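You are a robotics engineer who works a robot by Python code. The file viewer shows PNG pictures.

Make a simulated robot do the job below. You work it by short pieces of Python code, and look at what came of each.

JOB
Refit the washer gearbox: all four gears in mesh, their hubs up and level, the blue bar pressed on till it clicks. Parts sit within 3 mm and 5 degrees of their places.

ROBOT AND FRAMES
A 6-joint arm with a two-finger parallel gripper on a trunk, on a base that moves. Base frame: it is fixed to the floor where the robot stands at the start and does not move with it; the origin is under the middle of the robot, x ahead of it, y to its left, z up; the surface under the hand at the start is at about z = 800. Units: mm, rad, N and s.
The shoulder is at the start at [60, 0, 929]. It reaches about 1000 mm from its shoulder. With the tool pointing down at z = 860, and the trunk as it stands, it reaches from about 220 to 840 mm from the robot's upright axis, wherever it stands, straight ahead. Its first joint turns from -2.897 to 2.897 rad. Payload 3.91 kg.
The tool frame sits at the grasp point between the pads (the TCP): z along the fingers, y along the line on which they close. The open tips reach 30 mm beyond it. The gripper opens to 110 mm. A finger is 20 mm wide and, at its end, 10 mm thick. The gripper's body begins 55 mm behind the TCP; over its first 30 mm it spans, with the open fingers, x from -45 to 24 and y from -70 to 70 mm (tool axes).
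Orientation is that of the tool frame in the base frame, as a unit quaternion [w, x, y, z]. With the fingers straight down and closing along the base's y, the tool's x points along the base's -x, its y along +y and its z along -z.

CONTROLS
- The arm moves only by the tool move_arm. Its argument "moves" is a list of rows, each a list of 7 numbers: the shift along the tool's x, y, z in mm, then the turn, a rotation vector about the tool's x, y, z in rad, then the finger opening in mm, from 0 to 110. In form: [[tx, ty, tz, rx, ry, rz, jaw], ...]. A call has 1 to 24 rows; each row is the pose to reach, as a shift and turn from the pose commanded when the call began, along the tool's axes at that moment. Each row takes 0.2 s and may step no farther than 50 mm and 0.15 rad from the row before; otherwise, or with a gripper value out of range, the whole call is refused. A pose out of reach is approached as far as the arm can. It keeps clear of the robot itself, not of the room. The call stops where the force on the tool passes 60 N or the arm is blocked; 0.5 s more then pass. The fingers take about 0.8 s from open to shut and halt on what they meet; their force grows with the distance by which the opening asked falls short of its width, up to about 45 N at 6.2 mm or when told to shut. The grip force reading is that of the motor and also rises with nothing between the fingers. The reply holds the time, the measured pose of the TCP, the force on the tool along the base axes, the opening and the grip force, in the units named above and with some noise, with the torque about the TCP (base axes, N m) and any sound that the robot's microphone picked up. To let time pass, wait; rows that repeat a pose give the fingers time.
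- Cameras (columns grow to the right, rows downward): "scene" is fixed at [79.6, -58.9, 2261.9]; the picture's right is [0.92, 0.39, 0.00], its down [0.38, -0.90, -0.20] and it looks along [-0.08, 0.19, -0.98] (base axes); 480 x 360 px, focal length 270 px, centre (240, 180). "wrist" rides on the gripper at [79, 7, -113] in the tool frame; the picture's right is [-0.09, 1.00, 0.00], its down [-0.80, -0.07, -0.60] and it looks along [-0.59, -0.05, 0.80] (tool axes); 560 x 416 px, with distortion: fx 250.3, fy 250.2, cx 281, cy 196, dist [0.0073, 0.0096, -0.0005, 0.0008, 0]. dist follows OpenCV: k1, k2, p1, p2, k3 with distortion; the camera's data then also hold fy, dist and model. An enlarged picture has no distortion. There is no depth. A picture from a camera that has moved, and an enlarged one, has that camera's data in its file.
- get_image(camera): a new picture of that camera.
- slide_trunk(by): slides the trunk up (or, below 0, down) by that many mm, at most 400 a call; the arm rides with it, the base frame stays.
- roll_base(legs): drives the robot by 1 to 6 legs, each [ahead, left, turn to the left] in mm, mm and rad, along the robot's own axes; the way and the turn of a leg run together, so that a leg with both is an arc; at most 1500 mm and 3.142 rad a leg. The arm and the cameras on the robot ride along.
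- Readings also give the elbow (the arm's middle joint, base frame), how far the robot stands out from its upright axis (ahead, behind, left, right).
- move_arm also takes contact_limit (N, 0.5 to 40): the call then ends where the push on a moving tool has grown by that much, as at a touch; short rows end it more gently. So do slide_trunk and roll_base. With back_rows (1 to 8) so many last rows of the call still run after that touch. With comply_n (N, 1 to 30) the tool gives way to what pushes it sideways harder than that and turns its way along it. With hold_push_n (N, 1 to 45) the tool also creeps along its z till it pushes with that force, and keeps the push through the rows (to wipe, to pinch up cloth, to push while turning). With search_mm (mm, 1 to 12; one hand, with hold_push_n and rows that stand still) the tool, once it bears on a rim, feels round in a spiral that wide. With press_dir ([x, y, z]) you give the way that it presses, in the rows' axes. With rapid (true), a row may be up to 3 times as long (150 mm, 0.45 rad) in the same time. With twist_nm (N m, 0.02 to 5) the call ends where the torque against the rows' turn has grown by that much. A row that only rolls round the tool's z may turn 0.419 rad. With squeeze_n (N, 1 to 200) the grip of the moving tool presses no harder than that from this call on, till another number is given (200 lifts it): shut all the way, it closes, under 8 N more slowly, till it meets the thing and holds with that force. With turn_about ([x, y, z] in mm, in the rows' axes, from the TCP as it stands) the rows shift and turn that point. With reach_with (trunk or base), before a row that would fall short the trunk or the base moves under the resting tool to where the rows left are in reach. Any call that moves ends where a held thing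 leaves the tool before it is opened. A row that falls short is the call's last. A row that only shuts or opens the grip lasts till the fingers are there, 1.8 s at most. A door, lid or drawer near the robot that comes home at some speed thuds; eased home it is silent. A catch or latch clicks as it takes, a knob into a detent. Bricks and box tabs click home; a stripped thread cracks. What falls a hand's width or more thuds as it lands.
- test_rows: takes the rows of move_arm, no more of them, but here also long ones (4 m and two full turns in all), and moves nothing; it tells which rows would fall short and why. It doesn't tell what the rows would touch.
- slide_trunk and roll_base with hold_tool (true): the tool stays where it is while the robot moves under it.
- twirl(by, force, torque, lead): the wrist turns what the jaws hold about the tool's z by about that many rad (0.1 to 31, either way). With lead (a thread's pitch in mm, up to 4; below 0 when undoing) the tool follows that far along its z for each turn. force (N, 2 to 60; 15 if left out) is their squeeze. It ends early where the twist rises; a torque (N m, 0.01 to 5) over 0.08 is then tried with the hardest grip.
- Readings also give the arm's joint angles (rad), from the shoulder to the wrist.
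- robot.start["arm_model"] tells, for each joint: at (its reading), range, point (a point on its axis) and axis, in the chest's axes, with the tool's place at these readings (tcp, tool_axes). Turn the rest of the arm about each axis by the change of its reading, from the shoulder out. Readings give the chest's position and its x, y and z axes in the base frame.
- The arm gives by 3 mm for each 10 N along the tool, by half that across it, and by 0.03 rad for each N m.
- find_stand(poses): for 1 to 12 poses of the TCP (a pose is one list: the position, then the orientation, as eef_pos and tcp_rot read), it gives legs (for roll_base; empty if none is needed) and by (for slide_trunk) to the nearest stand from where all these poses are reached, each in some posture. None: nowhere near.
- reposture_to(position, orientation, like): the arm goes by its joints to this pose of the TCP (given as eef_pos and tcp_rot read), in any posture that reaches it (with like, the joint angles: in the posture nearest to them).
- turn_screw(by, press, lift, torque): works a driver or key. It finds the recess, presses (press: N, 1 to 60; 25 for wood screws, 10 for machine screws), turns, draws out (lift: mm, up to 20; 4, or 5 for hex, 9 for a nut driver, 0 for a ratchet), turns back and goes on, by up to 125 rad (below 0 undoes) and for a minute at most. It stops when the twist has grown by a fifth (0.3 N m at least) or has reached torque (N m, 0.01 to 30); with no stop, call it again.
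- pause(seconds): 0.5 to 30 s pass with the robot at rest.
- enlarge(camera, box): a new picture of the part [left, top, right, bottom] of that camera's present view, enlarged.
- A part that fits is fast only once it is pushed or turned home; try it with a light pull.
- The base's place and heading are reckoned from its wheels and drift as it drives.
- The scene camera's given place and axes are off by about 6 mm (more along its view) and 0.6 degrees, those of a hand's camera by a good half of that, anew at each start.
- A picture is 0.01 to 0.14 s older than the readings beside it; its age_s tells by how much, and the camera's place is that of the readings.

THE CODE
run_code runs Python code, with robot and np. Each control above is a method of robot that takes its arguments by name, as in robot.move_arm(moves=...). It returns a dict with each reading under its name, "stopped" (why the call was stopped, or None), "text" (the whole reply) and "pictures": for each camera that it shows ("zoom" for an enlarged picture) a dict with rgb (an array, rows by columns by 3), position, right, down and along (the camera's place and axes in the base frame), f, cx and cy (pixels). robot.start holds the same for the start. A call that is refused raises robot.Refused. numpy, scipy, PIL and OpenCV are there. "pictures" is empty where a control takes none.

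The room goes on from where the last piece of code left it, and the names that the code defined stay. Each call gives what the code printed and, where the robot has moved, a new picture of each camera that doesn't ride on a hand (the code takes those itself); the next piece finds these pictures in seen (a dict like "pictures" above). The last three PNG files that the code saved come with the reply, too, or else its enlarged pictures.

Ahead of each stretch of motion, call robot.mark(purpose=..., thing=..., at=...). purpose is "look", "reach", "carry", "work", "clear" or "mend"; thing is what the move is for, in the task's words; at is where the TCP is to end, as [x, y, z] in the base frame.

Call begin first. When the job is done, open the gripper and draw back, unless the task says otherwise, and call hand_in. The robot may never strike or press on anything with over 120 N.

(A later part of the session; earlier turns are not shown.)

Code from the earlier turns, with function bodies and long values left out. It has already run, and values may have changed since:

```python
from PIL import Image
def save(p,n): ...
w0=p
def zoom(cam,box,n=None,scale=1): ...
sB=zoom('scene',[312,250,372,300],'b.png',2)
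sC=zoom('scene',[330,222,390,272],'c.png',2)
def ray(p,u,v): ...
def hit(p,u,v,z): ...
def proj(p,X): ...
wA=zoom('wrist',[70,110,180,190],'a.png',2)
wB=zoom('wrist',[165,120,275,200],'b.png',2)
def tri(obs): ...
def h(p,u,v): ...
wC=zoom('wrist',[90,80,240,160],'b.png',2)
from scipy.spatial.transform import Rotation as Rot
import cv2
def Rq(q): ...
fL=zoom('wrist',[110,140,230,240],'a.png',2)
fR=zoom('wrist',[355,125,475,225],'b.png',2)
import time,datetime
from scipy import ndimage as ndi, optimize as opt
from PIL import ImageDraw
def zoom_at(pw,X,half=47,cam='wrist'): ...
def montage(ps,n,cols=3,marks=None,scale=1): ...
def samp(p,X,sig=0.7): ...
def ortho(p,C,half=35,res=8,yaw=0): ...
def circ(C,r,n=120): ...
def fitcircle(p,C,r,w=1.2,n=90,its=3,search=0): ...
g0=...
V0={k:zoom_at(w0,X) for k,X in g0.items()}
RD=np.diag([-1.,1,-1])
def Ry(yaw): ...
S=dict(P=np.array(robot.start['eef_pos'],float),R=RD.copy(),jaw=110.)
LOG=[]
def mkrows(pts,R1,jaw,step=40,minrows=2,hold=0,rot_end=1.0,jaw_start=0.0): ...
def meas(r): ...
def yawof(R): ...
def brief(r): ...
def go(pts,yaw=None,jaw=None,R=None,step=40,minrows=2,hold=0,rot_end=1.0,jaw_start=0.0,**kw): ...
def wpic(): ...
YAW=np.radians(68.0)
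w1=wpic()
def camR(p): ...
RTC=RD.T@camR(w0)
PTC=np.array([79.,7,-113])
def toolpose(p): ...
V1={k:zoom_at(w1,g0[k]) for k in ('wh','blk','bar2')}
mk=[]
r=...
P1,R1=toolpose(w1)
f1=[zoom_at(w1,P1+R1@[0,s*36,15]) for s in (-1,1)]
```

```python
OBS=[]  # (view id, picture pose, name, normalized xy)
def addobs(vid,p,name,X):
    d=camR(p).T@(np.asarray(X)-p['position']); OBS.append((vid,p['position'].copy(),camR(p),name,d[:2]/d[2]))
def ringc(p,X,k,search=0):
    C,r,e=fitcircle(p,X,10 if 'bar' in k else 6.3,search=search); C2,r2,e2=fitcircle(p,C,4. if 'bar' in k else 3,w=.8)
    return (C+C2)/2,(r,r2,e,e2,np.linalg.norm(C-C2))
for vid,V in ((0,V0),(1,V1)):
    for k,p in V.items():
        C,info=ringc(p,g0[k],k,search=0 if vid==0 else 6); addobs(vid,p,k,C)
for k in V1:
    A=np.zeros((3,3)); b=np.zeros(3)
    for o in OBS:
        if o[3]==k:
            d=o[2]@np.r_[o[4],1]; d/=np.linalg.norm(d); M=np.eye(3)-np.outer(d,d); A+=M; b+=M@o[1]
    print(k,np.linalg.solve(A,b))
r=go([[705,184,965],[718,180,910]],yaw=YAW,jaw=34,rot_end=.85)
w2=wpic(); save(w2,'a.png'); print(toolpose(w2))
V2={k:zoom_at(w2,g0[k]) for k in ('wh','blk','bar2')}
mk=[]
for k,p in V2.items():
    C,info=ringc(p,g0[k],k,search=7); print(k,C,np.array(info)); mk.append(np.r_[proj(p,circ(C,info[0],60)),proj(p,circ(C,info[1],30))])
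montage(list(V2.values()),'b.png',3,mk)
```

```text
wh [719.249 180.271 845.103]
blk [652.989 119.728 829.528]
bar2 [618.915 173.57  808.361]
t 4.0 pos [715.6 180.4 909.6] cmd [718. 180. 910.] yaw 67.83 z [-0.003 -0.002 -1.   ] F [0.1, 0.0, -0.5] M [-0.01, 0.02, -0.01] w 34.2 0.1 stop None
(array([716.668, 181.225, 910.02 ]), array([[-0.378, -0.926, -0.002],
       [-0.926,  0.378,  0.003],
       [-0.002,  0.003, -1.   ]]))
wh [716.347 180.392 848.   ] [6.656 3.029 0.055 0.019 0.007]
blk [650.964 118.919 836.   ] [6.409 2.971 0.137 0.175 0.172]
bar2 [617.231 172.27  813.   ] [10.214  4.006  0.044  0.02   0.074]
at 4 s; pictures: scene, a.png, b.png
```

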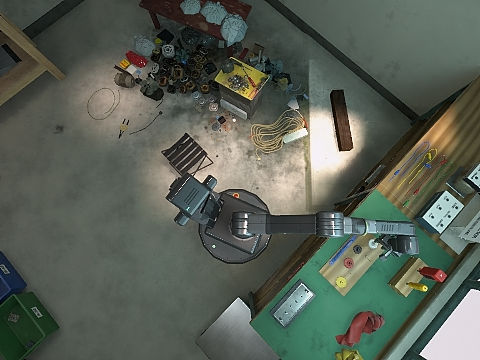

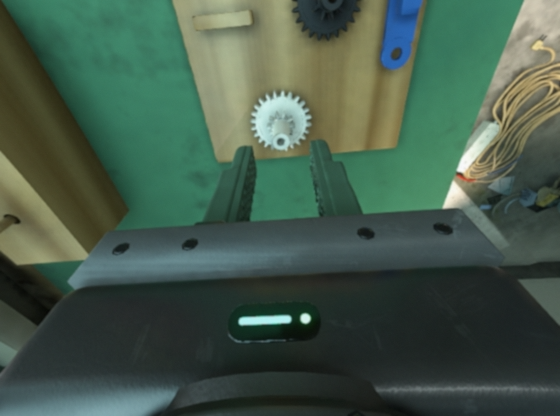

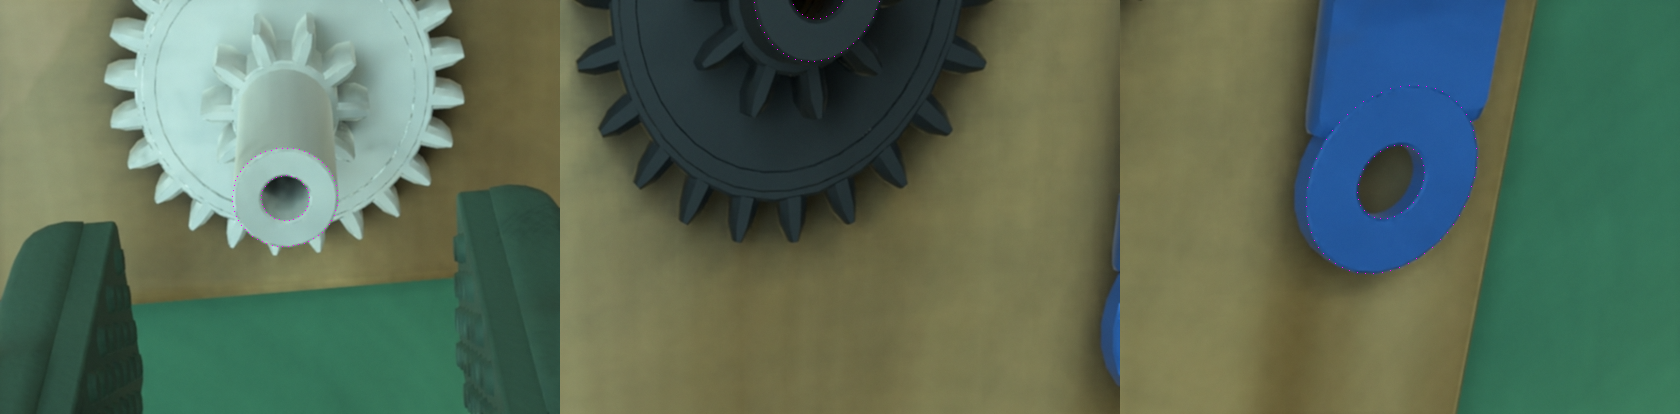

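```python
for k in ('wh','bar2'):
    C,info=ringc(V2[k],g0[k],k,search=7); addobs(2,V2[k],k,C)
FO=[]
def addf(p,sc,u,v,sx,sy,w):
    u=(u+.5)/sc-.5; v=(v+.5)/sc-.5; FO.append((sx,sy,w,np.array([(u-p['cx'])/p['f'],(v-p['cy'])/p['f']])))
addf(fL,2,745,87,1,-1,110.1); addf(fL,2,816,304,-1,-1,110.1); addf(fR,2,216,86,1,1,110.1); addf(fR,2,185,322,-1,1,110.1)
addf(f1[0],1.5,422,26,1,-1,72.1); addf(f1[0],1.5,480,260,-1,-1,72.1); addf(f1[1],1.5,412,17,1,1,72.1); addf(f1[1],1.5,398,262,-1,1,72.1)
addf(V2['wh'],1,116,221.5,1,-1,34.2); addf(V2['wh'],1,456.5,191,1,1,34.2)
def BA(usef=True,sp=0.3,sr=0.0008,verbose=True):
    names=sorted({o[3] for o in OBS if sum(q[3]==o[3] for q in OBS)>1}); vids=sorted({o[0] for o in OBS})
    X0=[]
    for k in names:
        A=np.eye(3)*1e-9; b=np.zeros(3)
        for o in OBS:
            if o[3]==k:
                d=o[2]@np.r_[o[4],1]; d/=np.linalg.norm(d); M=np.eye(3)-np.outer(d,d); A+=M; b+=M@o[1]
        X0.append(np.linalg.solve(A,b))
    nv=len(vids)
    def res(x):
        dt=x[:3]; dR=Rot.from_rotvec(x[3:6]/1000).as_matrix(); a,b,c=x[6:9]; V=x[9:9+6*nv].reshape(-1,6); X=x[9+6*nv:].reshape(-1,3)
        out=[]
        for vid,pc,Rc,k,xy in OBS:
            if k not in names: continue
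            v=V[vids.index(vid)]; Rt=Rc@RTC.T
            d=(Rot.from_rotvec(v[3:]/1000).as_matrix()@Rc@dR).T@(X[names.index(k)]-(pc+Rt@dt+v[:3])); out+=list((d[:2]/d[2]-xy)/0.0004)
        if usef:
            for sx,sy,w,xy in FO:
                d=(RTC@dR).T@(np.array([sx*a,sy*(w/2+b),c])-PTC-dt); out+=list((d[:2]/d[2]-xy)/0.001)
        out+=list(dt/3)+list(x[3:6]/6)+[(a-10)/.3,(b-.7)/.7,(c-30)/.5]+list((V[:,:3]/sp).ravel())+list((V[:,3:]/1000/sr).ravel())
        return np.array(out)
    f=opt.least_squares(res,np.r_[np.zeros(6),10,.7,30,np.zeros(6*nv),np.ravel(X0)],loss='soft_l1',f_scale=2); x=f.x
    sd=np.sqrt(np.diag(np.linalg.pinv(f.jac.T@f.jac)))
    pts=dict(zip(names,x[9+6*nv:].reshape(-1,3)))
    if verbose:
        print('dt',x[:3],sd[:3],'dr',x[3:6],sd[3:6],'abc',x[6:9],'cost',f.cost)
        for i,k in enumerate(names): print(' ',k,pts[k],sd[9+6*nv+3*i:12+6*nv+3*i])
    return dict(dt=x[:3],dR=Rot.from_rotvec(x[3:6]/1000).as_matrix(),pts=pts,V=dict(zip(vids,x[9:9+6*nv].reshape(-1,6))),res=f.fun)
B=BA(False); B=BA(True); print(B['V']); print(B['res'])
```

```text
dt [-1.354 -1.617 -0.021] [2.39 1.88 3.  ] dr [-3.474  0.161  2.856] [3.779 4.379 5.528] abc [10.   0.7 30. ] cost 4.541317024192355
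  bar2 [620.005 173.71  814.431] [1.501 1.821 3.378]
  blk [652.984 120.838 836.375] [1.649 1.938 3.381]
  wh [717.937 180.136 852.322] [1.358 1.598 3.308]
dt [-3.881 -1.362 -1.181] [0.409 0.312 0.694] dr [-0.452  1.712  3.044] [2.065 1.709 1.272] abc [ 9.768  0.822 30.031] cost 8.336971097050533
  bar2 [620.527 175.313 816.787] [0.41  0.394 0.922]
  blk [653.478 122.672 838.473] [0.452 0.439 1.315]
  wh [717.992 181.769 854.472] [0.414 0.393 1.002]
{0: array([ 0.146, -0.04 ,  0.074, -0.1  , -0.62 , -0.136]), 1: array([-0.482, -0.062, -0.1  , -0.275,  1.14 ,  0.323]), 2: array([ 0.253,  0.103,  0.025,  0.197, -0.278, -0.254])}
[-0.084 -0.068 -0.568  0.155  0.566  0.244  0.627  0.03   0.012  0.059
 -0.387 -0.56  -0.166 -0.043  0.035  0.185 -0.154 -0.283 -0.151 -0.281
  0.046 -0.416 -0.184 -1.494  0.218  0.026  0.45   0.651 -0.08   0.26
 -0.035  1.271 -0.329 -0.489  0.287  0.808 -1.294 -0.454 -0.394 -0.075
  0.285  0.507 -0.775  0.174  0.063  0.488 -0.133  0.247 -1.606 -0.206
 -0.333  0.844  0.342  0.084 -0.125 -0.775 -0.169 -0.344  1.424  0.404
  0.247 -0.348 -0.317]
at 4 s; pictures: none, as the robot has not moved
```

```python
def cal(p):
    q=dict(p); Rc=camR(p); Rt=Rc@RTC.T; q['position']=p['position']+Rt@B['dt']; R=Rc@B['dR']; q['right'],q['down'],q['along']=R.T; return q
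G={}
for k in ('wh','blk','bar2'): G[k]=B['pts'][k]
def fromobs(vid,k,z):
    o=[o for o in OBS if o[0]==vid and o[3]==k][0]; d=o[2]@B['dR']@np.r_[o[4],1]; pc=o[1]+o[2]@RTC.T@B['dt']; return pc+d*(z-pc[2])/d[2]
G['red']=fromobs(0,'red',846.5); G['yel']=fromobs(0,'yel',830.5); G['bar1']=fromobs(0,'bar1',816.8); print(G, np.linalg.norm(G['bar1']-G['bar2']))
zw=zoom_at(w2,G['wh']-[0,0,30])
def rings(p,C,lst): return np.concatenate([proj(p,circ([C[0],C[1],z],r,int(r*14))) for z,r in lst])
ps=[cal(zw),cal(V1['wh']),cal(V0['wh']),cal(V1['blk'])]
montage(ps,'a.png',2,[rings(p,G[k],[(G[k][2],6.5),(818,ro),(826,6.5),(826,12)]) for p,k,ro in zip(ps,('wh','wh','wh','blk'),(26,26,26,24))],scale=1.7)
for p,k,r in ((zw,'wh',21),(V1['wh'],'wh',21),(V0['wh'],'wh',21),(V1['blk'],'blk',19),(V0['yel'],'yel',25),(V0['red'],'red',23)):
    p=cal(p); best=[]
    N={'wh':24,'blk':22,'yel':28,'red':26}[k]
    t=np.linspace(0,2*np.pi,720,endpoint=False)
    for z in np.arange(810,826,.5):
        I=samp(p,np.stack([circ([G[k][0],G[k][1],z],rr,720) for rr in (N-1,N,N+1)])).mean(0)
        best.append(np.linalg.norm((I*np.exp(-1j*N*t)[:,None]).mean(0)))
    I=samp(p,circ([G[k][0],G[k][1],818],N,720)); F=np.linalg.norm(np.fft.rfft(I,axis=0),axis=1)
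    print(k,810+.5*np.argmax(best),'teeth',15+np.argmax(F[15:35]))
```

```text
{'wh': array([717.992, 181.769, 854.472]), 'blk': array([653.478, 122.672, 838.473]), 'bar2': array([620.527, 175.313, 816.787]), 'red': array([633.305,  40.741, 846.5  ]), 'yel': array([627.253, -61.686, 830.5  ]), 'bar1': array([550.301,   3.577, 816.8  ])} 185.5391587617646
wh 815.5 teeth 24
wh 819.5 teeth 24
wh 816.5 teeth 24
blk 814.5 teeth 21
yel 817.5 teeth 28
red 818.0 teeth 26
at 4 s; pictures: a.png
```

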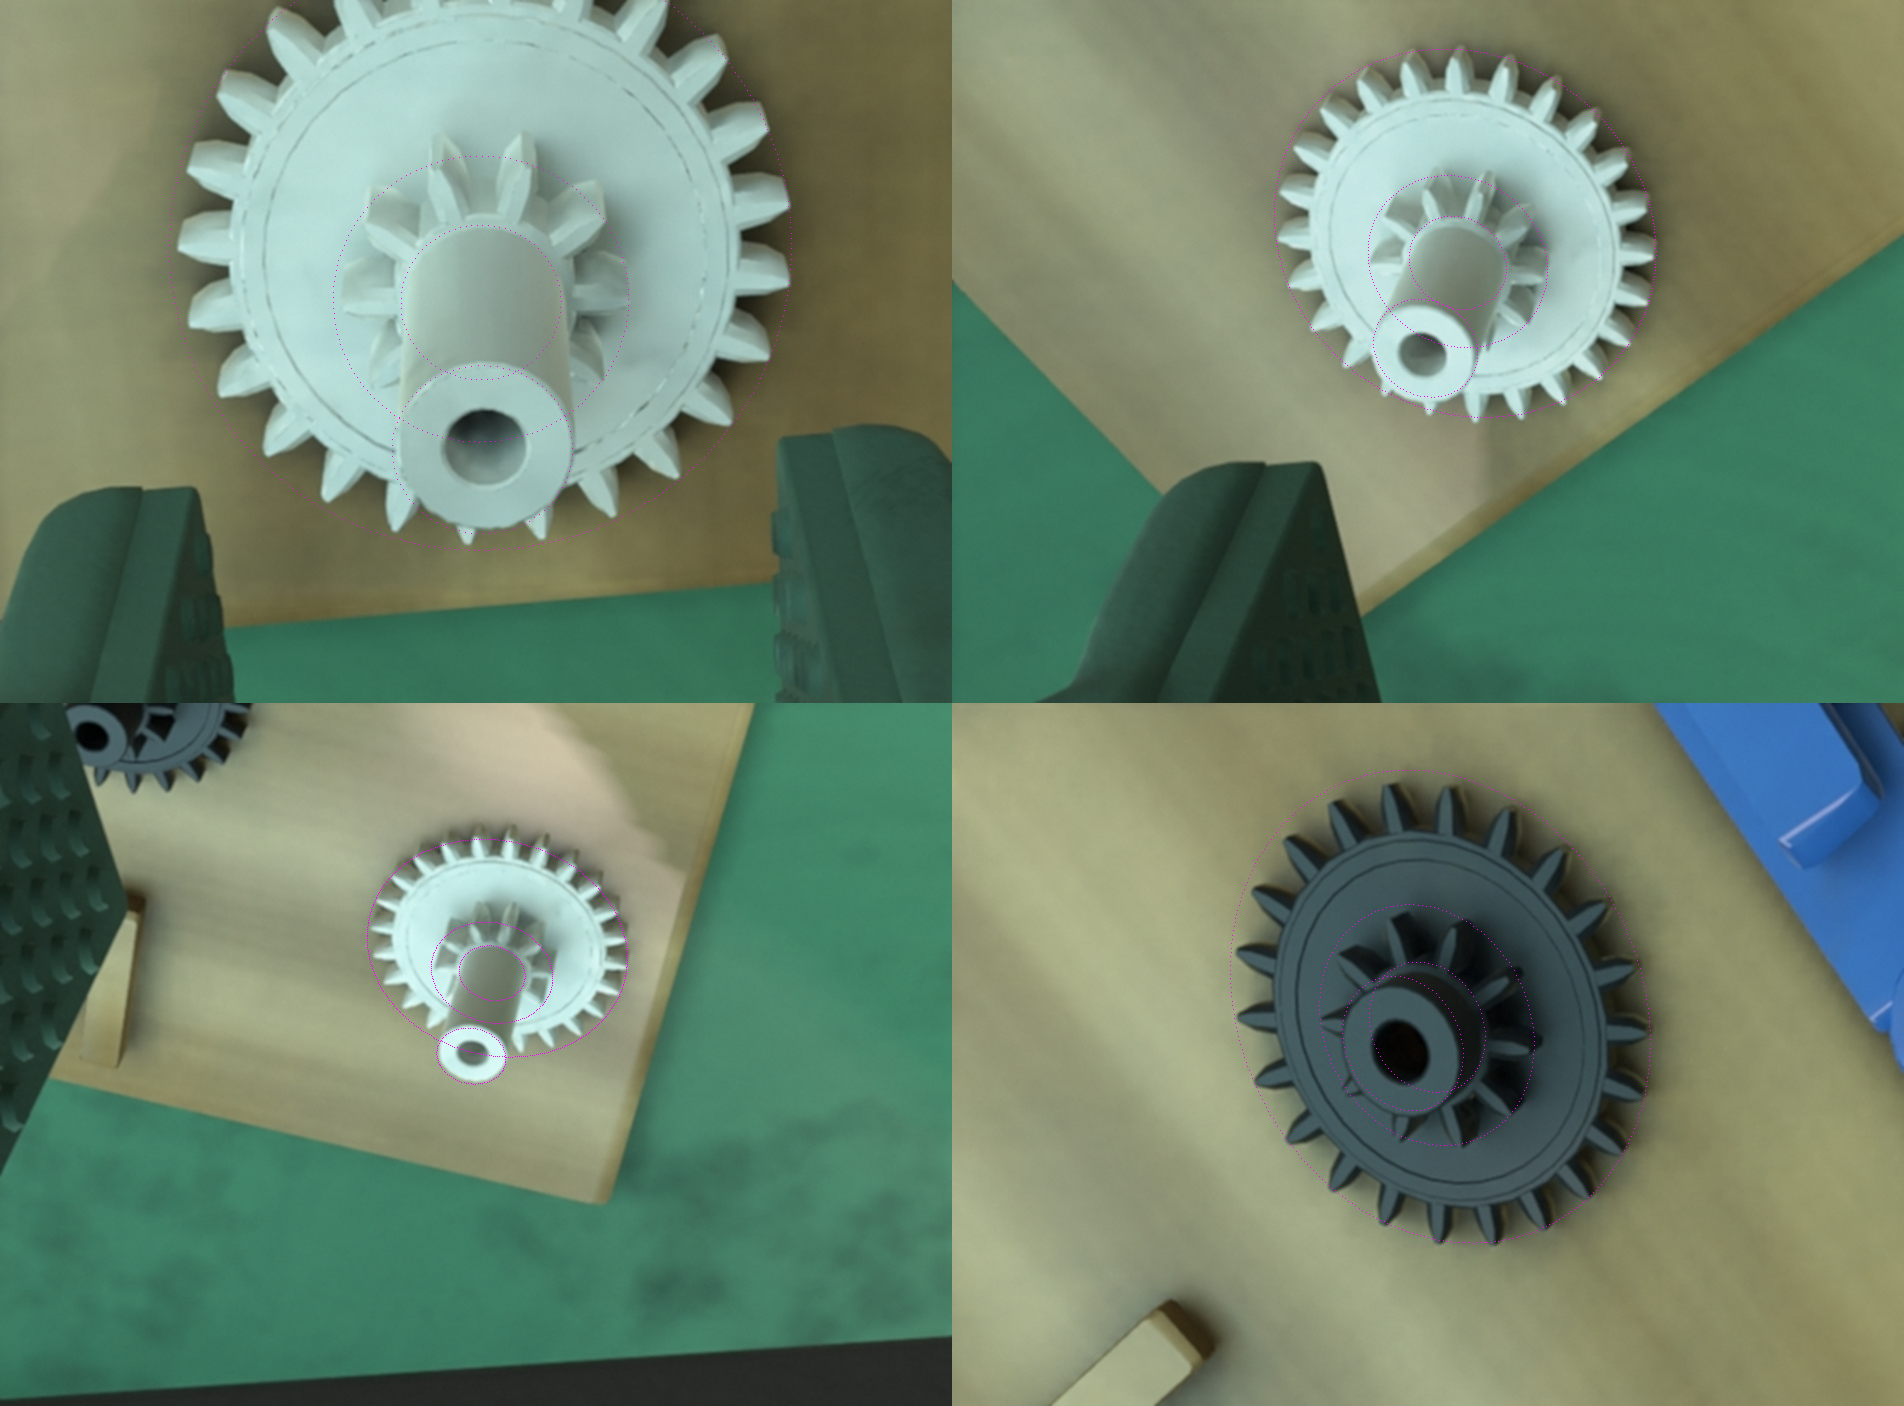

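```python
def rebase(w=None):
    w=w or wpic(); P,R=toolpose(w); print('tool',P,'yaw %.2f'%np.degrees(yawof(R)),'z',R[:,2],'d',P-S['P']); S['P']=P.copy(); return w
rebase(w2)
T=G['wh']+[0,0,30-20]
robot.mark(purpose='reach',thing='white gear',at=T.tolist())
r=go([T],jaw=24,step=15)
w3=wpic(); print(toolpose(w3))
z3=zoom_at(cal(w3),G['wh']-[0,0,8]); C,info=ringc(cal(z3),G['wh'],'wh',search=2); print(C,np.array(info))
def addobs_c(vid,p,name,X):
    q=cal(p); d=camR(q).T@(np.asarray(X)-q['position']); OBS.append((vid,p['position'].copy(),camR(p),name,d[:2]/d[2]))
addobs_c(3,z3,'wh',C)
P,R=toolpose(w3); print('hub in tool',R.T@(C-P))
if np.linalg.norm((R.T@(C-P))[:2])<1.5:
    r=robot.move_arm(moves=[[0,0,0,0,0,0,0]],squeeze_n=30); S['jaw']=0; brief(r)
w4=wpic(); z4=zoom_at(cal(w4),G['wh']-[0,0,8]); C,info=ringc(cal(z4),G['wh'],'wh',search=2); print(C,np.array(info)); P,R=toolpose(w4); print('hub in tool',R.T@(C-P),P)
montage([z3,z4],'a.png',2,scale=1.5)
```

```text
tool [716.668 181.225 910.02 ] yaw 67.80 z [-0.002  0.003 -1.   ] d [-1.332  1.225  0.02 ]
t 5.2 pos [718.6 180.1 864.7] cmd [717.992 181.769 864.472] yaw 67.98 z [ 0.  0. -1.] F [-0.2, 0.2, -0.1] M [0.02, -0.02, 0.02] w 24.4 0.1 stop None
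(array([719.108, 182.354, 864.622]), array([[-0.379, -0.925, -0.   ],
       [-0.925,  0.379,  0.002],
       [-0.002,  0.001, -1.   ]]))
[718.529 181.461 854.472] [6.482 2.959 0.044 0.02  0.031]
hub in tool [ 1.063  0.188 10.148]
t 6.2 pos [718.7 180.5 864.6] cmd [717.992 181.769 864.472] yaw 67.83 z [-0.006 -0.002 -1.   ] F [0.3, 1.1, -0.3] M [0.02, 0.02, 0.03] w 11.7 24.9 stop None
[718.786 181.801 854.472] [6.502 2.981 0.044 0.021 0.039]
hub in tool [ 1.391 -0.133 10.554] [719.24  183.155 865.022]
at 6 s; pictures: scene, a.png
```

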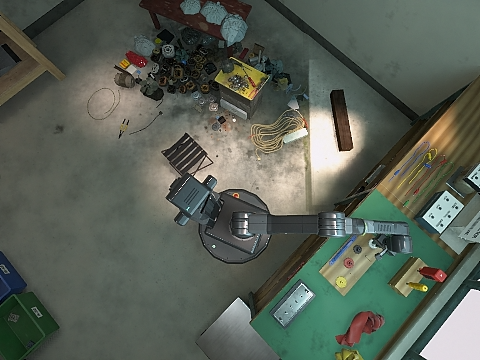

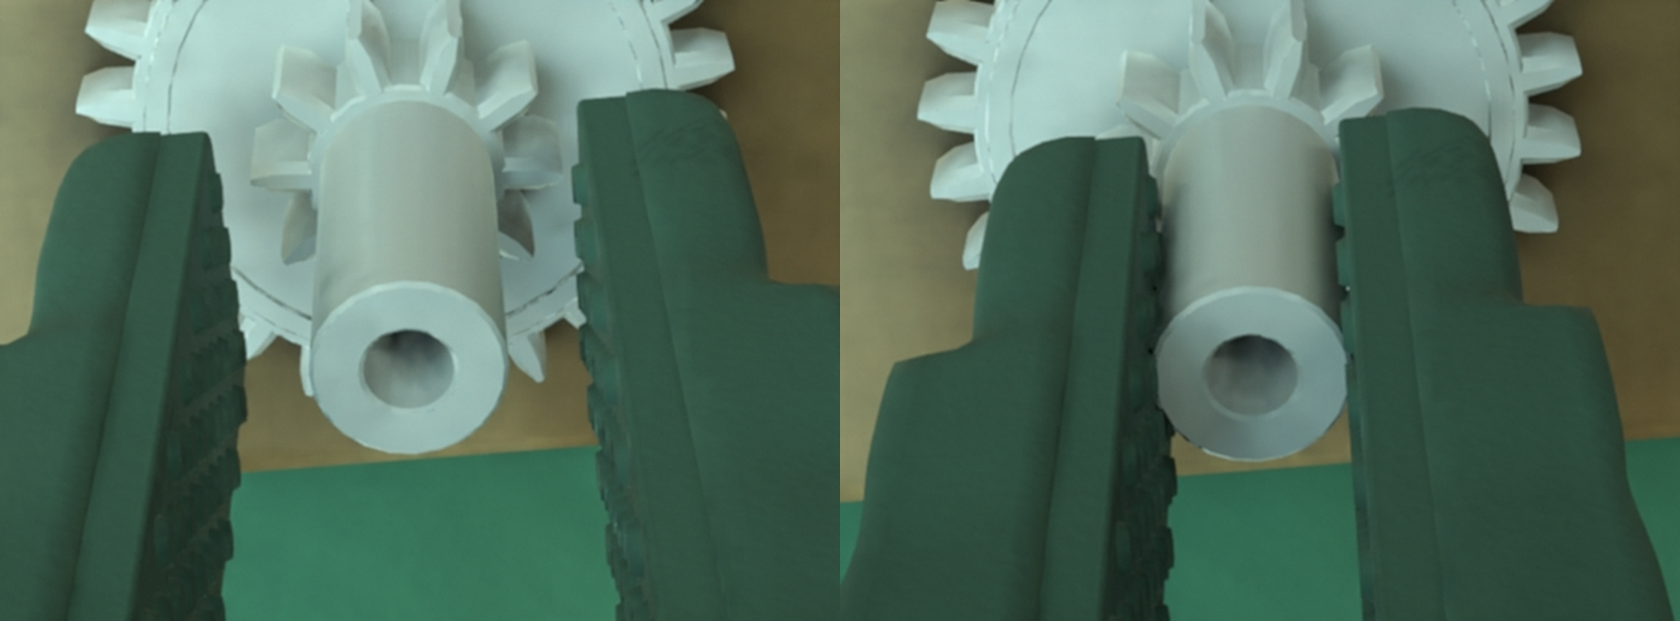

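```python
for i in range(5):
    time.sleep(.3); w=wpic(); P,R=toolpose(w); print(P,R[:,2],np.degrees(yawof(R)),w['age_s'])
print([(p['f'],p['cx'],p['cy']) for p in (z3,z4)])
def flow(a,b,box):
    l,t,rr,bb=box; A=cv2.cvtColor(a['rgb'],cv2.COLOR_RGB2GRAY)[t:bb,l:rr].astype(np.float32); Bm=cv2.cvtColor(b['rgb'],cv2.COLOR_RGB2GRAY)[t:bb,l:rr].astype(np.float32)
    return cv2.findTransformECC(A,Bm,np.eye(2,3,dtype=np.float32),cv2.MOTION_TRANSLATION)[1][:,2]
save(w,'a.png')
for box in ([380,0,480,130],[140,0,220,150],[460,0,560,200],[0,50,130,220]): print(flow(w3,w4,box),flow(w4,w,box))
for X in ([620,175,816],[760,170,812]): print(proj(cal(w4),X)-proj(cal(w3),X))
```

```text
[719.24  183.155 865.022] [-0.005 -0.001 -1.   ] 67.82487593377351 0.123
[719.24  183.155 865.022] [-0.005 -0.001 -1.   ] 67.82487593377351 0.123
[719.24  183.155 865.022] [-0.005 -0.001 -1.   ] 67.82487593377351 0.123
[719.24  183.155 865.022] [-0.005 -0.001 -1.   ] 67.82487593377351 0.123
[719.24  183.155 865.022] [-0.005 -0.001 -1.   ] 67.82487593377351 0.123
[(1480.3, 262.2, 390.0), (1491.9, 268.0, 400.2)]
[-0.263 -0.993] [0.001 0.012]
[-0.554 -1.152] [ 0.007 -0.   ]
[-0.534  0.361] [ 0.014 -0.006]
[-0.791 -0.585] [-0.002  0.009]
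[-1.013 -0.953]
[-0.604 -0.882]
at 6 s; pictures: a.png
```

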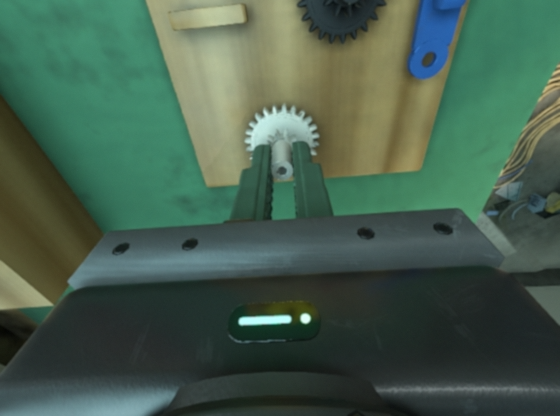

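```python
S0=robot.start['pictures']['scene']
SO=[]
def adds(p,name,X): 
    d=camR(p).T@(np.asarray(X)-p['position']); SO.append((name,d[:2]/d[2]))
mk=[]
for k,p,u,v in (('yel',sB,483,468),('red',sB,612,195),('bar1',sB,323,191),('red',sC,351,599),('blk',sC,472,398),('wh',sC,720,315),('bar1',sC,64,595),('bar2',sC,404,220)):
    X=hit(*h(p,u,v),G[k][2]); C,info=ringc(p,X,k); print(k,C,np.array(info)); adds(p,k,C)
def sres(x):
    R=camR(S0)@Rot.from_rotvec(x[3:]/1000).as_matrix(); out=[]
    for k,xy in SO:
        if k in G: d=R.T@(G[k]-S0['position']-x[:3]); out+=list((d[:2]/d[2]-xy)/0.0003)
    return np.r_[out,x[:3]/8,x[3:]/10]
f=opt.least_squares(sres,np.zeros(6)); print(f.x,f.fun); SX=f.x
def cals(p):
    q=dict(p); q['position']=p['position']+SX[:3]; q['right'],q['down'],q['along']=(camR(p)@Rot.from_rotvec(SX[3:]/1000).as_matrix()).T; return q
sF=zoom('scene',[280,280,320,310]); sG=zoom('scene',[265,297,305,327])
montage([sF],'a.png',1,scale=3); montage([sG],'b.png',1,scale=3)
```

```text
yel [641.888 -68.346 830.5  ] [6.183 2.926 0.106 0.081 0.134]
red [648.103  35.174 846.5  ] [6.047 3.022 0.115 0.074 0.265]
bar1 [564.605  -1.722 816.8  ] [9.893 4.143 0.122 0.078 0.045]
red [648.129  35.199 846.5  ] [6.149 2.998 0.14  0.09  0.189]
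blk [668.499 117.586 838.473] [5.917 2.958 0.123 0.091 0.495]
wh [733.726 176.822 854.472] [6.406 2.86  0.142 0.12  0.117]
bar1 [564.6    -1.666 816.8  ] [9.893 4.106 0.102 0.098 0.048]
bar2 [635.68  170.407 816.787] [10.041  4.002  0.157  0.105  0.177]
[-2.295 -0.192 -4.889  5.322 -5.21  -2.37 ] [ 0.344 -1.278  0.077 -0.105 -0.439  0.512 -0.001 -0.072  0.337  0.33
  0.164  0.046 -0.471  0.647 -0.04  -0.048 -0.287 -0.024 -0.611  0.532
 -0.521 -0.237]
at 6 s; pictures: a.png, b.png
```

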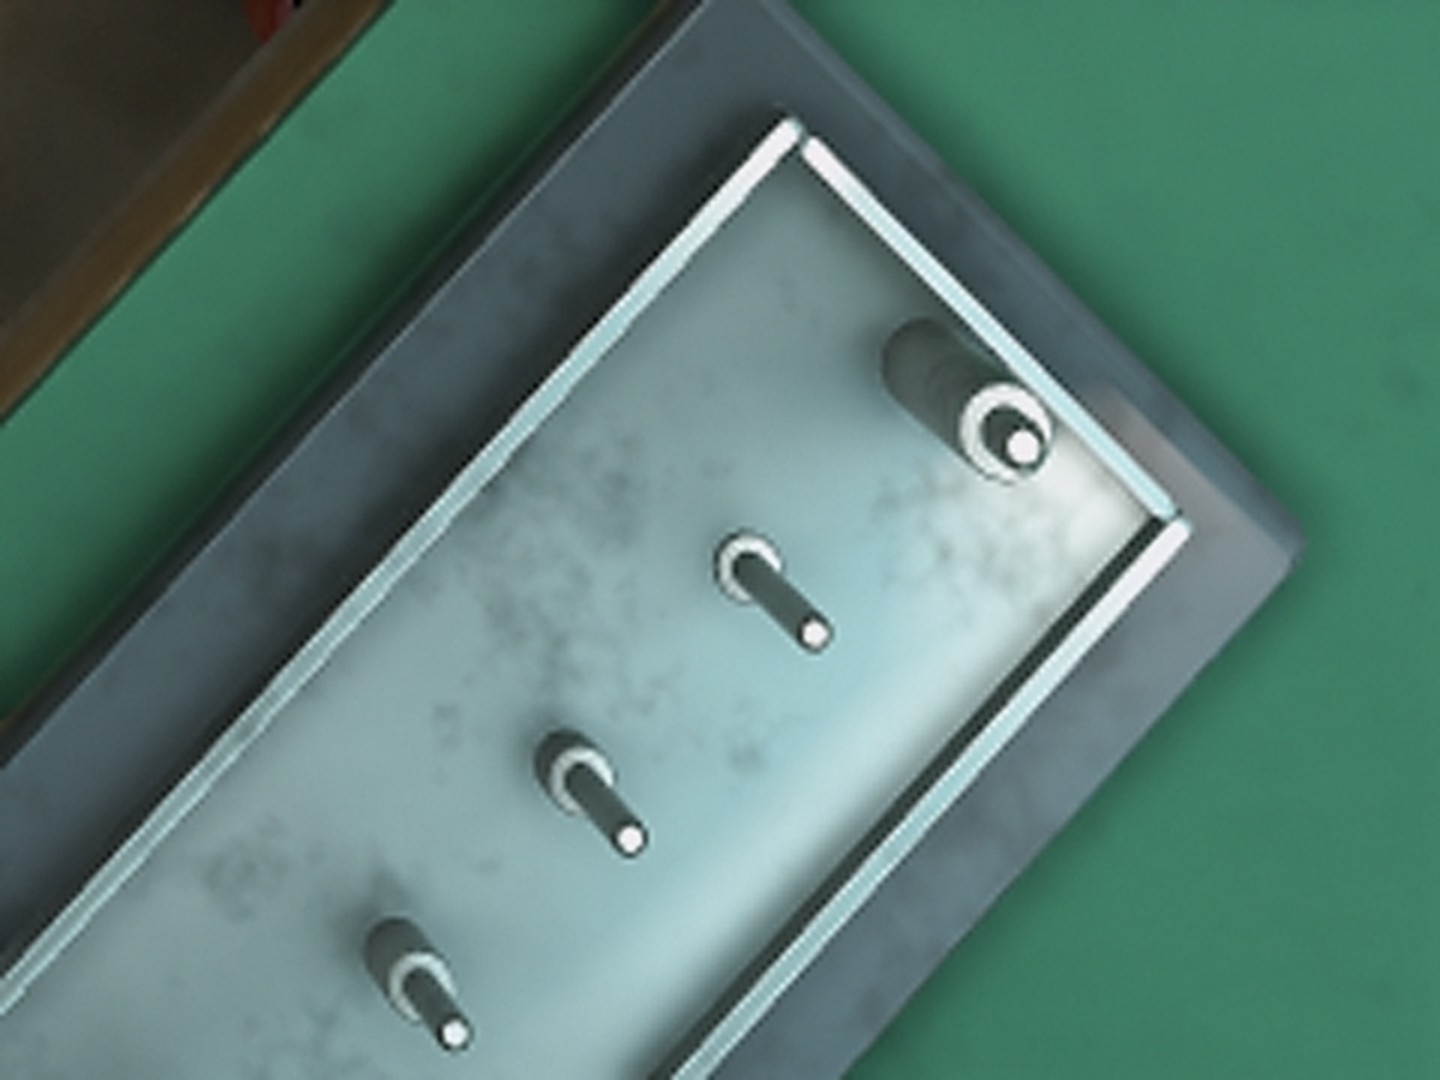

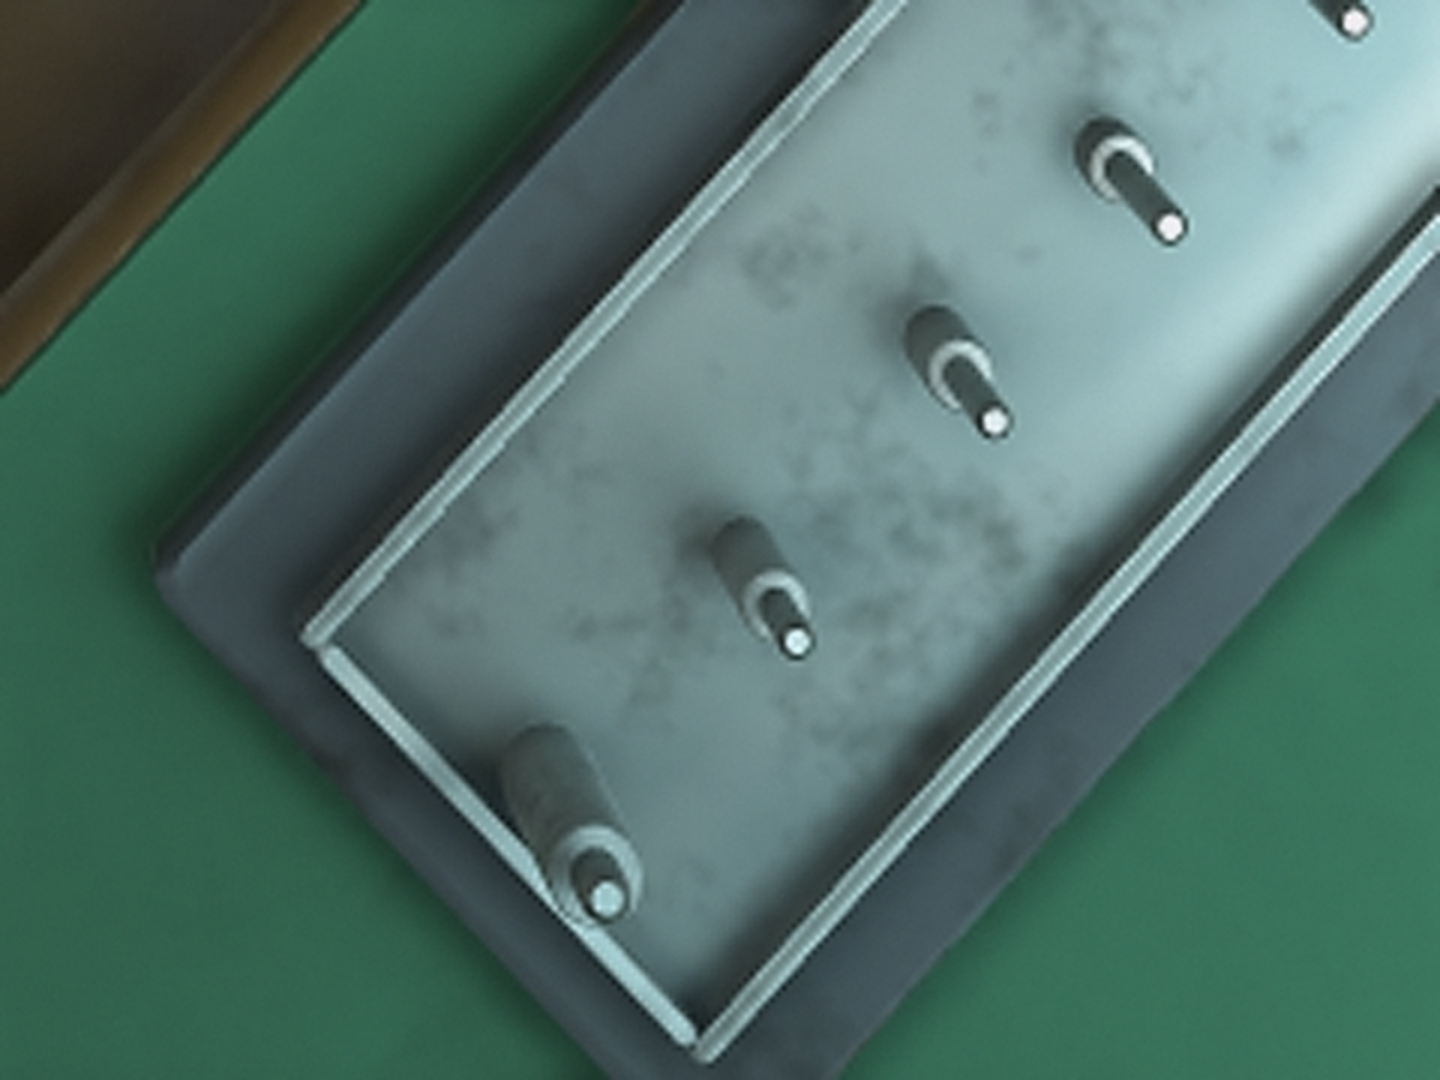

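```python
def h3(p,u,v): return (p,(u+.5)/3-.5,(v+.5)/3-.5)
TIP={}
for k,p,u,v in (('pA',sF,1021,445),('s1',sF,815,634),('s2',sF,630,839),('s3',sF,454,1033),('s2',sG,1170,227),('s3',sG,994,421),('s4',sG,797,641),('pB',sG,606,897)):
    z=872 if k[0]=='p' else 860
    C,r_,e=fitcircle(p,hit(*h3(p,u,v),z),2.4 if k[0]=='p' else 1.8,w=.7); adds(p,k,C)
    TIP[k]=hit(cals(p),*proj(p,C),z); print(k,TIP[k],r_,e)
L=TIP['pA']-TIP['pB']; print(np.linalg.norm(L),np.degrees(np.arctan2(L[1],L[0]))); L/=np.linalg.norm(L); Nn=np.array([L[1],-L[0],0]); Z=np.array([0,0,1.])
for k in TIP: print(k,(TIP[k]-TIP['s1'])@L,(TIP[k]-TIP['s1'])@Nn)
def at(X,z): return np.array([X[0],X[1],z],float)
robot.mark(purpose='carry',thing='white gear',at=at(TIP['s1'],872).tolist())
A=at(TIP['s1']+62*Nn+12*L,975)
P=S['P'].copy()
r=go([at(P,895),at(P+(A-P)*.15,950),at(P+(A-P)*.55,985),A],step=36)
w5=wpic(); save(w5,'a.png'); print(toolpose(w5))
V5={k:zoom_at(cal(w5),TIP[k]) for k in ('pA','s1','s2','s3')}
montage(list(V5.values()),'b.png',2,[proj(cal(p),circ(TIP[k],2,20)) for k,p in V5.items()],scale=1.5)
```

```text
pA [ 476.319 -169.174  872.   ] 2.047242074818729 0.04727155992083287
s1 [ 462.102 -203.367  860.   ] 1.4110152086131054 0.04016835029188559
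s2 [ 448.54  -237.264  860.   ] 1.4666861452701108 0.0694900448923309
s3 [ 435.51  -269.209  860.   ] 1.3999639693418544 0.041254758389172586
s2 [ 448.534 -237.254  860.   ] 1.4641042752713374 0.07425110231651677
s3 [ 435.516 -269.208  860.   ] 1.402575807169955 0.04991796111433422
s4 [ 421.11  -304.967  860.   ] 1.4571919248642187 0.04221678106121096
pB [ 406.567 -341.774  872.   ] 1.985222159902244 0.06436324281418826
186.1616298412753 67.99517150377613
pA 37.02896735417518 0.37016395225719234
s1 0.0 0.0
s2 -36.50275655554442 0.11735310644378498
s3 -71.00571671050389 0.02081047793716397
s4 -109.55830019688217 0.062106112731420506
pB -149.13266248710008 0.3701639522571967
t 10.3 pos [ 523.  -216.7  976.9] cmd [ 524.081 -215.471  975.   ] yaw 67.98 z [-0.003 -0.002 -1.   ] F [0.2, 0.2, -0.4] M [0.03, 0.02, 0.01] w 11.6 24.8 stop None
(array([ 525.48 , -215.583,  975.905]), array([[-0.377, -0.926, -0.005],
       [-0.926,  0.377, -0.   ],
       [ 0.002,  0.005, -1.   ]]))
at 10 s; pictures: scene, a.png, b.png
```

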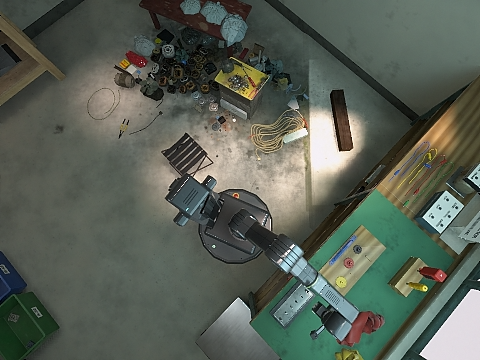

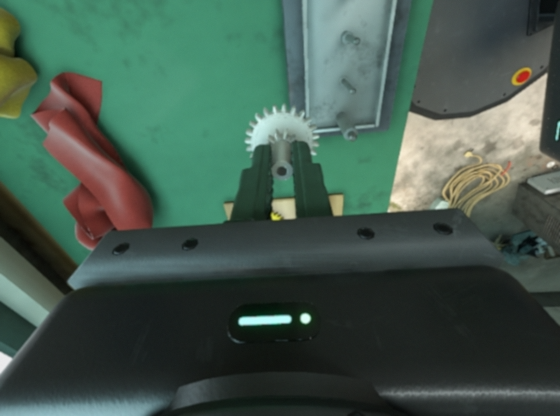

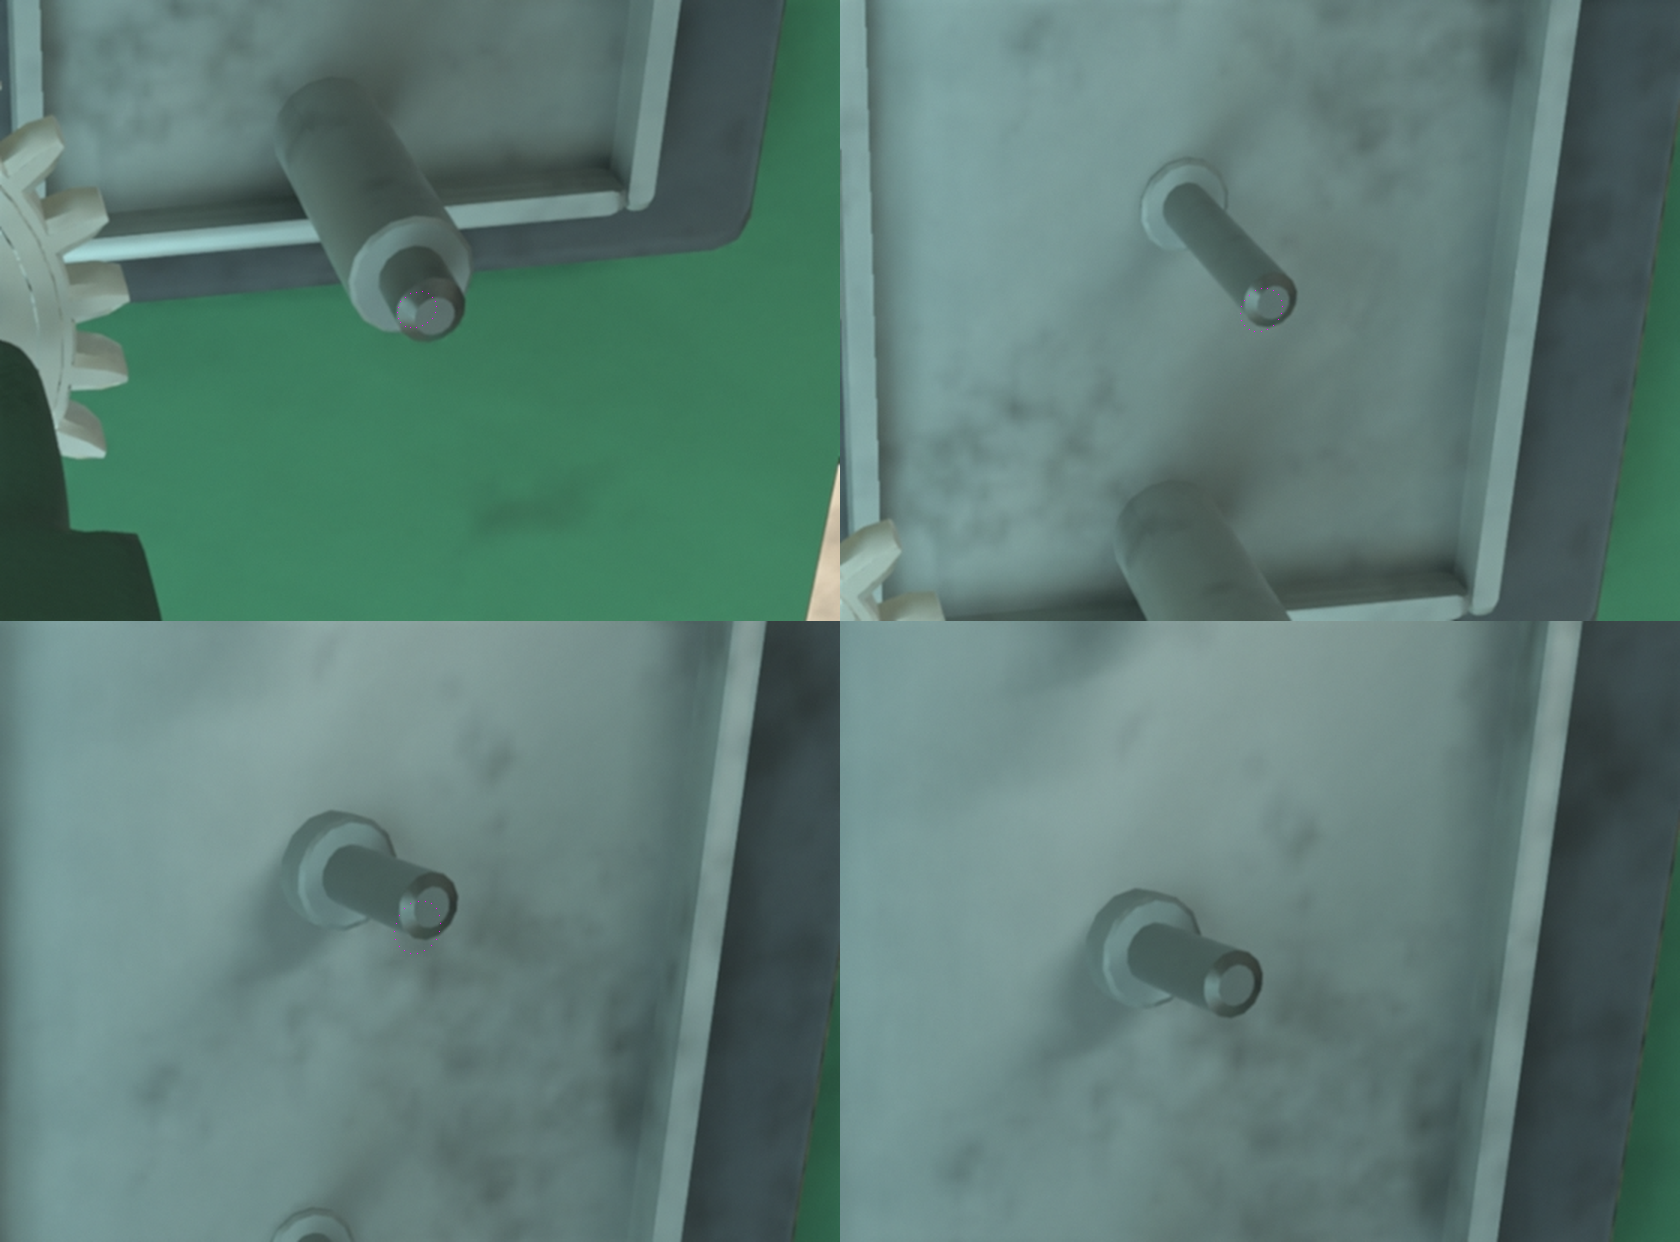

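```python
def hs(p,u,v,s): return (p,(u+.5)/s-.5,(v+.5)/s-.5)
def tipc(p,X,k,search=0): return fitcircle(p,X,2.0 if k[0]=='p' else 1.6,w=.45,search=search,its=1) 
def tipc2(p,X,k,search=0):
    C,r_,e=tipc(p,X,k,search); return fitcircle(p,C,r_,w=.4,its=1)
for k,u,v in (('pA',435,315),('s1',1273-840,302),('s2',431,907-621)):
    p=V5[k]; C,r_,e=tipc2(cal(p),hit(*hs(cal(p),u,v,1.5),TIP[k][2]),k); print(k,C,r_,e); addobs_c(5,p,k,C)
def BA2(sp=0.3,sr=0.0008,verbose=True,extra=None):
    init=dict(G); init.update(TIP)
    names=sorted({o[3] for o in OBS}|{s[0] for s in SO}); vids=sorted({o[0] for o in OBS}); nv=len(vids); RS=camR(S0)
    def res(x):
        dt=x[:3]; dR=Rot.from_rotvec(x[3:6]/1000).as_matrix(); a,b,c=x[6:9]; sx_=x[9:15]; V=x[15:15+6*nv].reshape(-1,6); X=dict(zip(names,x[15+6*nv:].reshape(-1,3)))
        VR=Rot.from_rotvec(V[:,3:]/1000).as_matrix(); out=[]
        for vid,pc,Rc,k,xy in OBS:
            i=vids.index(vid); d=(VR[i]@Rc@dR).T@(X[k]-(pc+Rc@RTC.T@dt+V[i,:3])); out+=list((d[:2]/d[2]-xy)/0.0004)
        R=RS@Rot.from_rotvec(sx_[3:]/1000).as_matrix()
        for k,xy in SO:
            d=R.T@(X[k]-S0['position']-sx_[:3]); out+=list((d[:2]/d[2]-xy)/(0.00007 if k in TIP else 0.00015))
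        for sx,sy,w,xy in FO:
            d=(RTC@dR).T@(np.array([sx*a,sy*(w/2+b),c])-PTC-dt); out+=list((d[:2]/d[2]-xy)/0.001)
        out+=[(X[k][2]-X['s1'][2])/.05 for k in ('s2','s3','s4')]+[(X['pA'][2]-X['pB'][2])/.05,(X['bar1'][2]-X['bar2'][2])/.05,(np.linalg.norm(X['pA']-X['pB'])-np.linalg.norm(X['bar1']-X['bar2']))/.05]
        out+=[(X['red'][2]-(X['wh'][2]+X['blk'][2])/2)/.2,(X['blk'][2]-(X['red'][2]+X['yel'][2])/2)/.2]
        l=X['pA']-X['pB']; n=np.array([l[1],-l[0],0])/np.linalg.norm(l); out+=[((X[k]-X['pA'])@n)/.05 for k in ('s1','s2','s3','s4')]
        out+=list(dt/3)+list(x[3:6]/6)+[(a-10)/.3,(b-.7)/.7,(c-30)/.5]+list((V[:,:3]/sp).ravel())+list((V[:,3:]/1000/sr).ravel())+list(sx_[:3]/8)+list(sx_[3:]/10)
        return np.array(out)
    f=opt.least_squares(res,np.r_[B['dt'],np.zeros(3),10,.7,30,SX,np.zeros(6*nv),np.ravel([init[k] for k in names])],loss='soft_l1',f_scale=2); x=f.x
    sd=np.sqrt(np.diag(np.linalg.pinv(f.jac.T@f.jac))); pts=dict(zip(names,x[15+6*nv:].reshape(-1,3)))
    V=dict(zip(vids,x[15:15+6*nv].reshape(-1,6)))
    if verbose:
        print('dt',x[:3],sd[:3],'dr',x[3:6],sd[3:6],'abc',x[6:9],'scene',x[9:15],'cost',f.cost,len(f.fun)-len(x))
        for i,k in enumerate(names): print(' ',k,pts[k],sd[15+6*nv+3*i:18+6*nv+3*i])
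        for k,v in V.items(): print('  view',k,v)
    return dict(dt=x[:3],dR=Rot.from_rotvec(x[3:6]/1000).as_matrix(),pts=pts,V=V,res=f.fun,SX=x[9:15])
B=BA2(); SX=B['SX']
def toolcam(p):
    # the picture's camera in a frame fixed to the tool: axes as base axes with the tool at yaw 0, origin at the TCP
    q=dict(p); q['position']=RD@(PTC+B['dt']); q['right'],q['down'],q['along']=(RD@RTC@B['dR']).T; return q
zh=zoom('wrist',[226,100,338,183]); 
for p in (z4,zh):
    C,info=ringc(toolcam(p),[-1.3,0,-10.3],'wh'); print('hub',C,np.array(info))
montage([zh],'a.png',1,[rings(toolcam(zh),C,[(-10.3,6.5),(-38.5,6.5),(-46.5,21.3),(-46.5,26)])],scale=2)
```

```text
pA [ 474.856 -167.617  872.   ] 2.052472293629023 0.020016973166207874
s1 [ 460.862 -203.494  860.   ] 1.5254355791098058 0.016612120296503274
s2 [ 446.999 -238.174  860.   ] 1.5320543695627364 0.015701284584737962
dt [-3.805 -1.213 -1.292] [0.369 0.254 0.669] dr [-0.563  1.01   2.219] [1.666 1.384 0.971] abc [ 9.781  0.858 30.037] scene [-0.12  -3.229  1.371  6.332 -7.871 -4.861] cost 11.711810397269875 58
  bar1 [550.895   2.647 816.307] [0.321 0.347 0.797]
  bar2 [620.767 175.068 816.308] [0.299 0.304 0.796]
  blk [653.903 122.282 837.744] [0.314 0.287 0.896]
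  pA [ 475.334 -170.83   878.237] [0.352 0.414 0.818]
  pB [ 406.178 -343.543  878.238] [0.472 0.545 0.819]
  red [634.094  39.891 845.975] [0.319 0.311 0.862]
  s1 [ 461.567 -205.176  865.065] [0.37  0.433 0.856]
  s2 [ 448.024 -239.102  865.072] [0.389 0.442 0.858]
  s3 [ 435.165 -271.113  865.06 ] [0.414 0.478 0.857]
  s4 [ 420.845 -306.92   865.065] [0.444 0.512 0.857]
  wh [718.385 181.609 854.176] [0.327 0.326 0.86 ]
  yel [628.435 -63.426 829.412] [0.403 0.381 0.956]
  view 0 [ 0.114  0.07   0.125  0.066 -0.606 -0.057]
  view 1 [-0.424 -0.1   -0.059 -0.385  1.005  0.377]
  view 2 [ 0.535 -0.084 -0.02  -0.099 -0.564 -0.234]
  view 3 [-0.154  0.003 -0.038 -0.016  0.142  0.072]
  view 5 [-0.016  0.115 -0.008  0.18   0.008  0.046]
hub [ -1.541  -0.088 -10.3  ] [6.505 2.982 0.051 0.021 0.044]
hub [ -1.519  -0.054 -10.3  ] [6.515 2.941 0.065 0.02  0.027]
at 10 s; pictures: a.png
```

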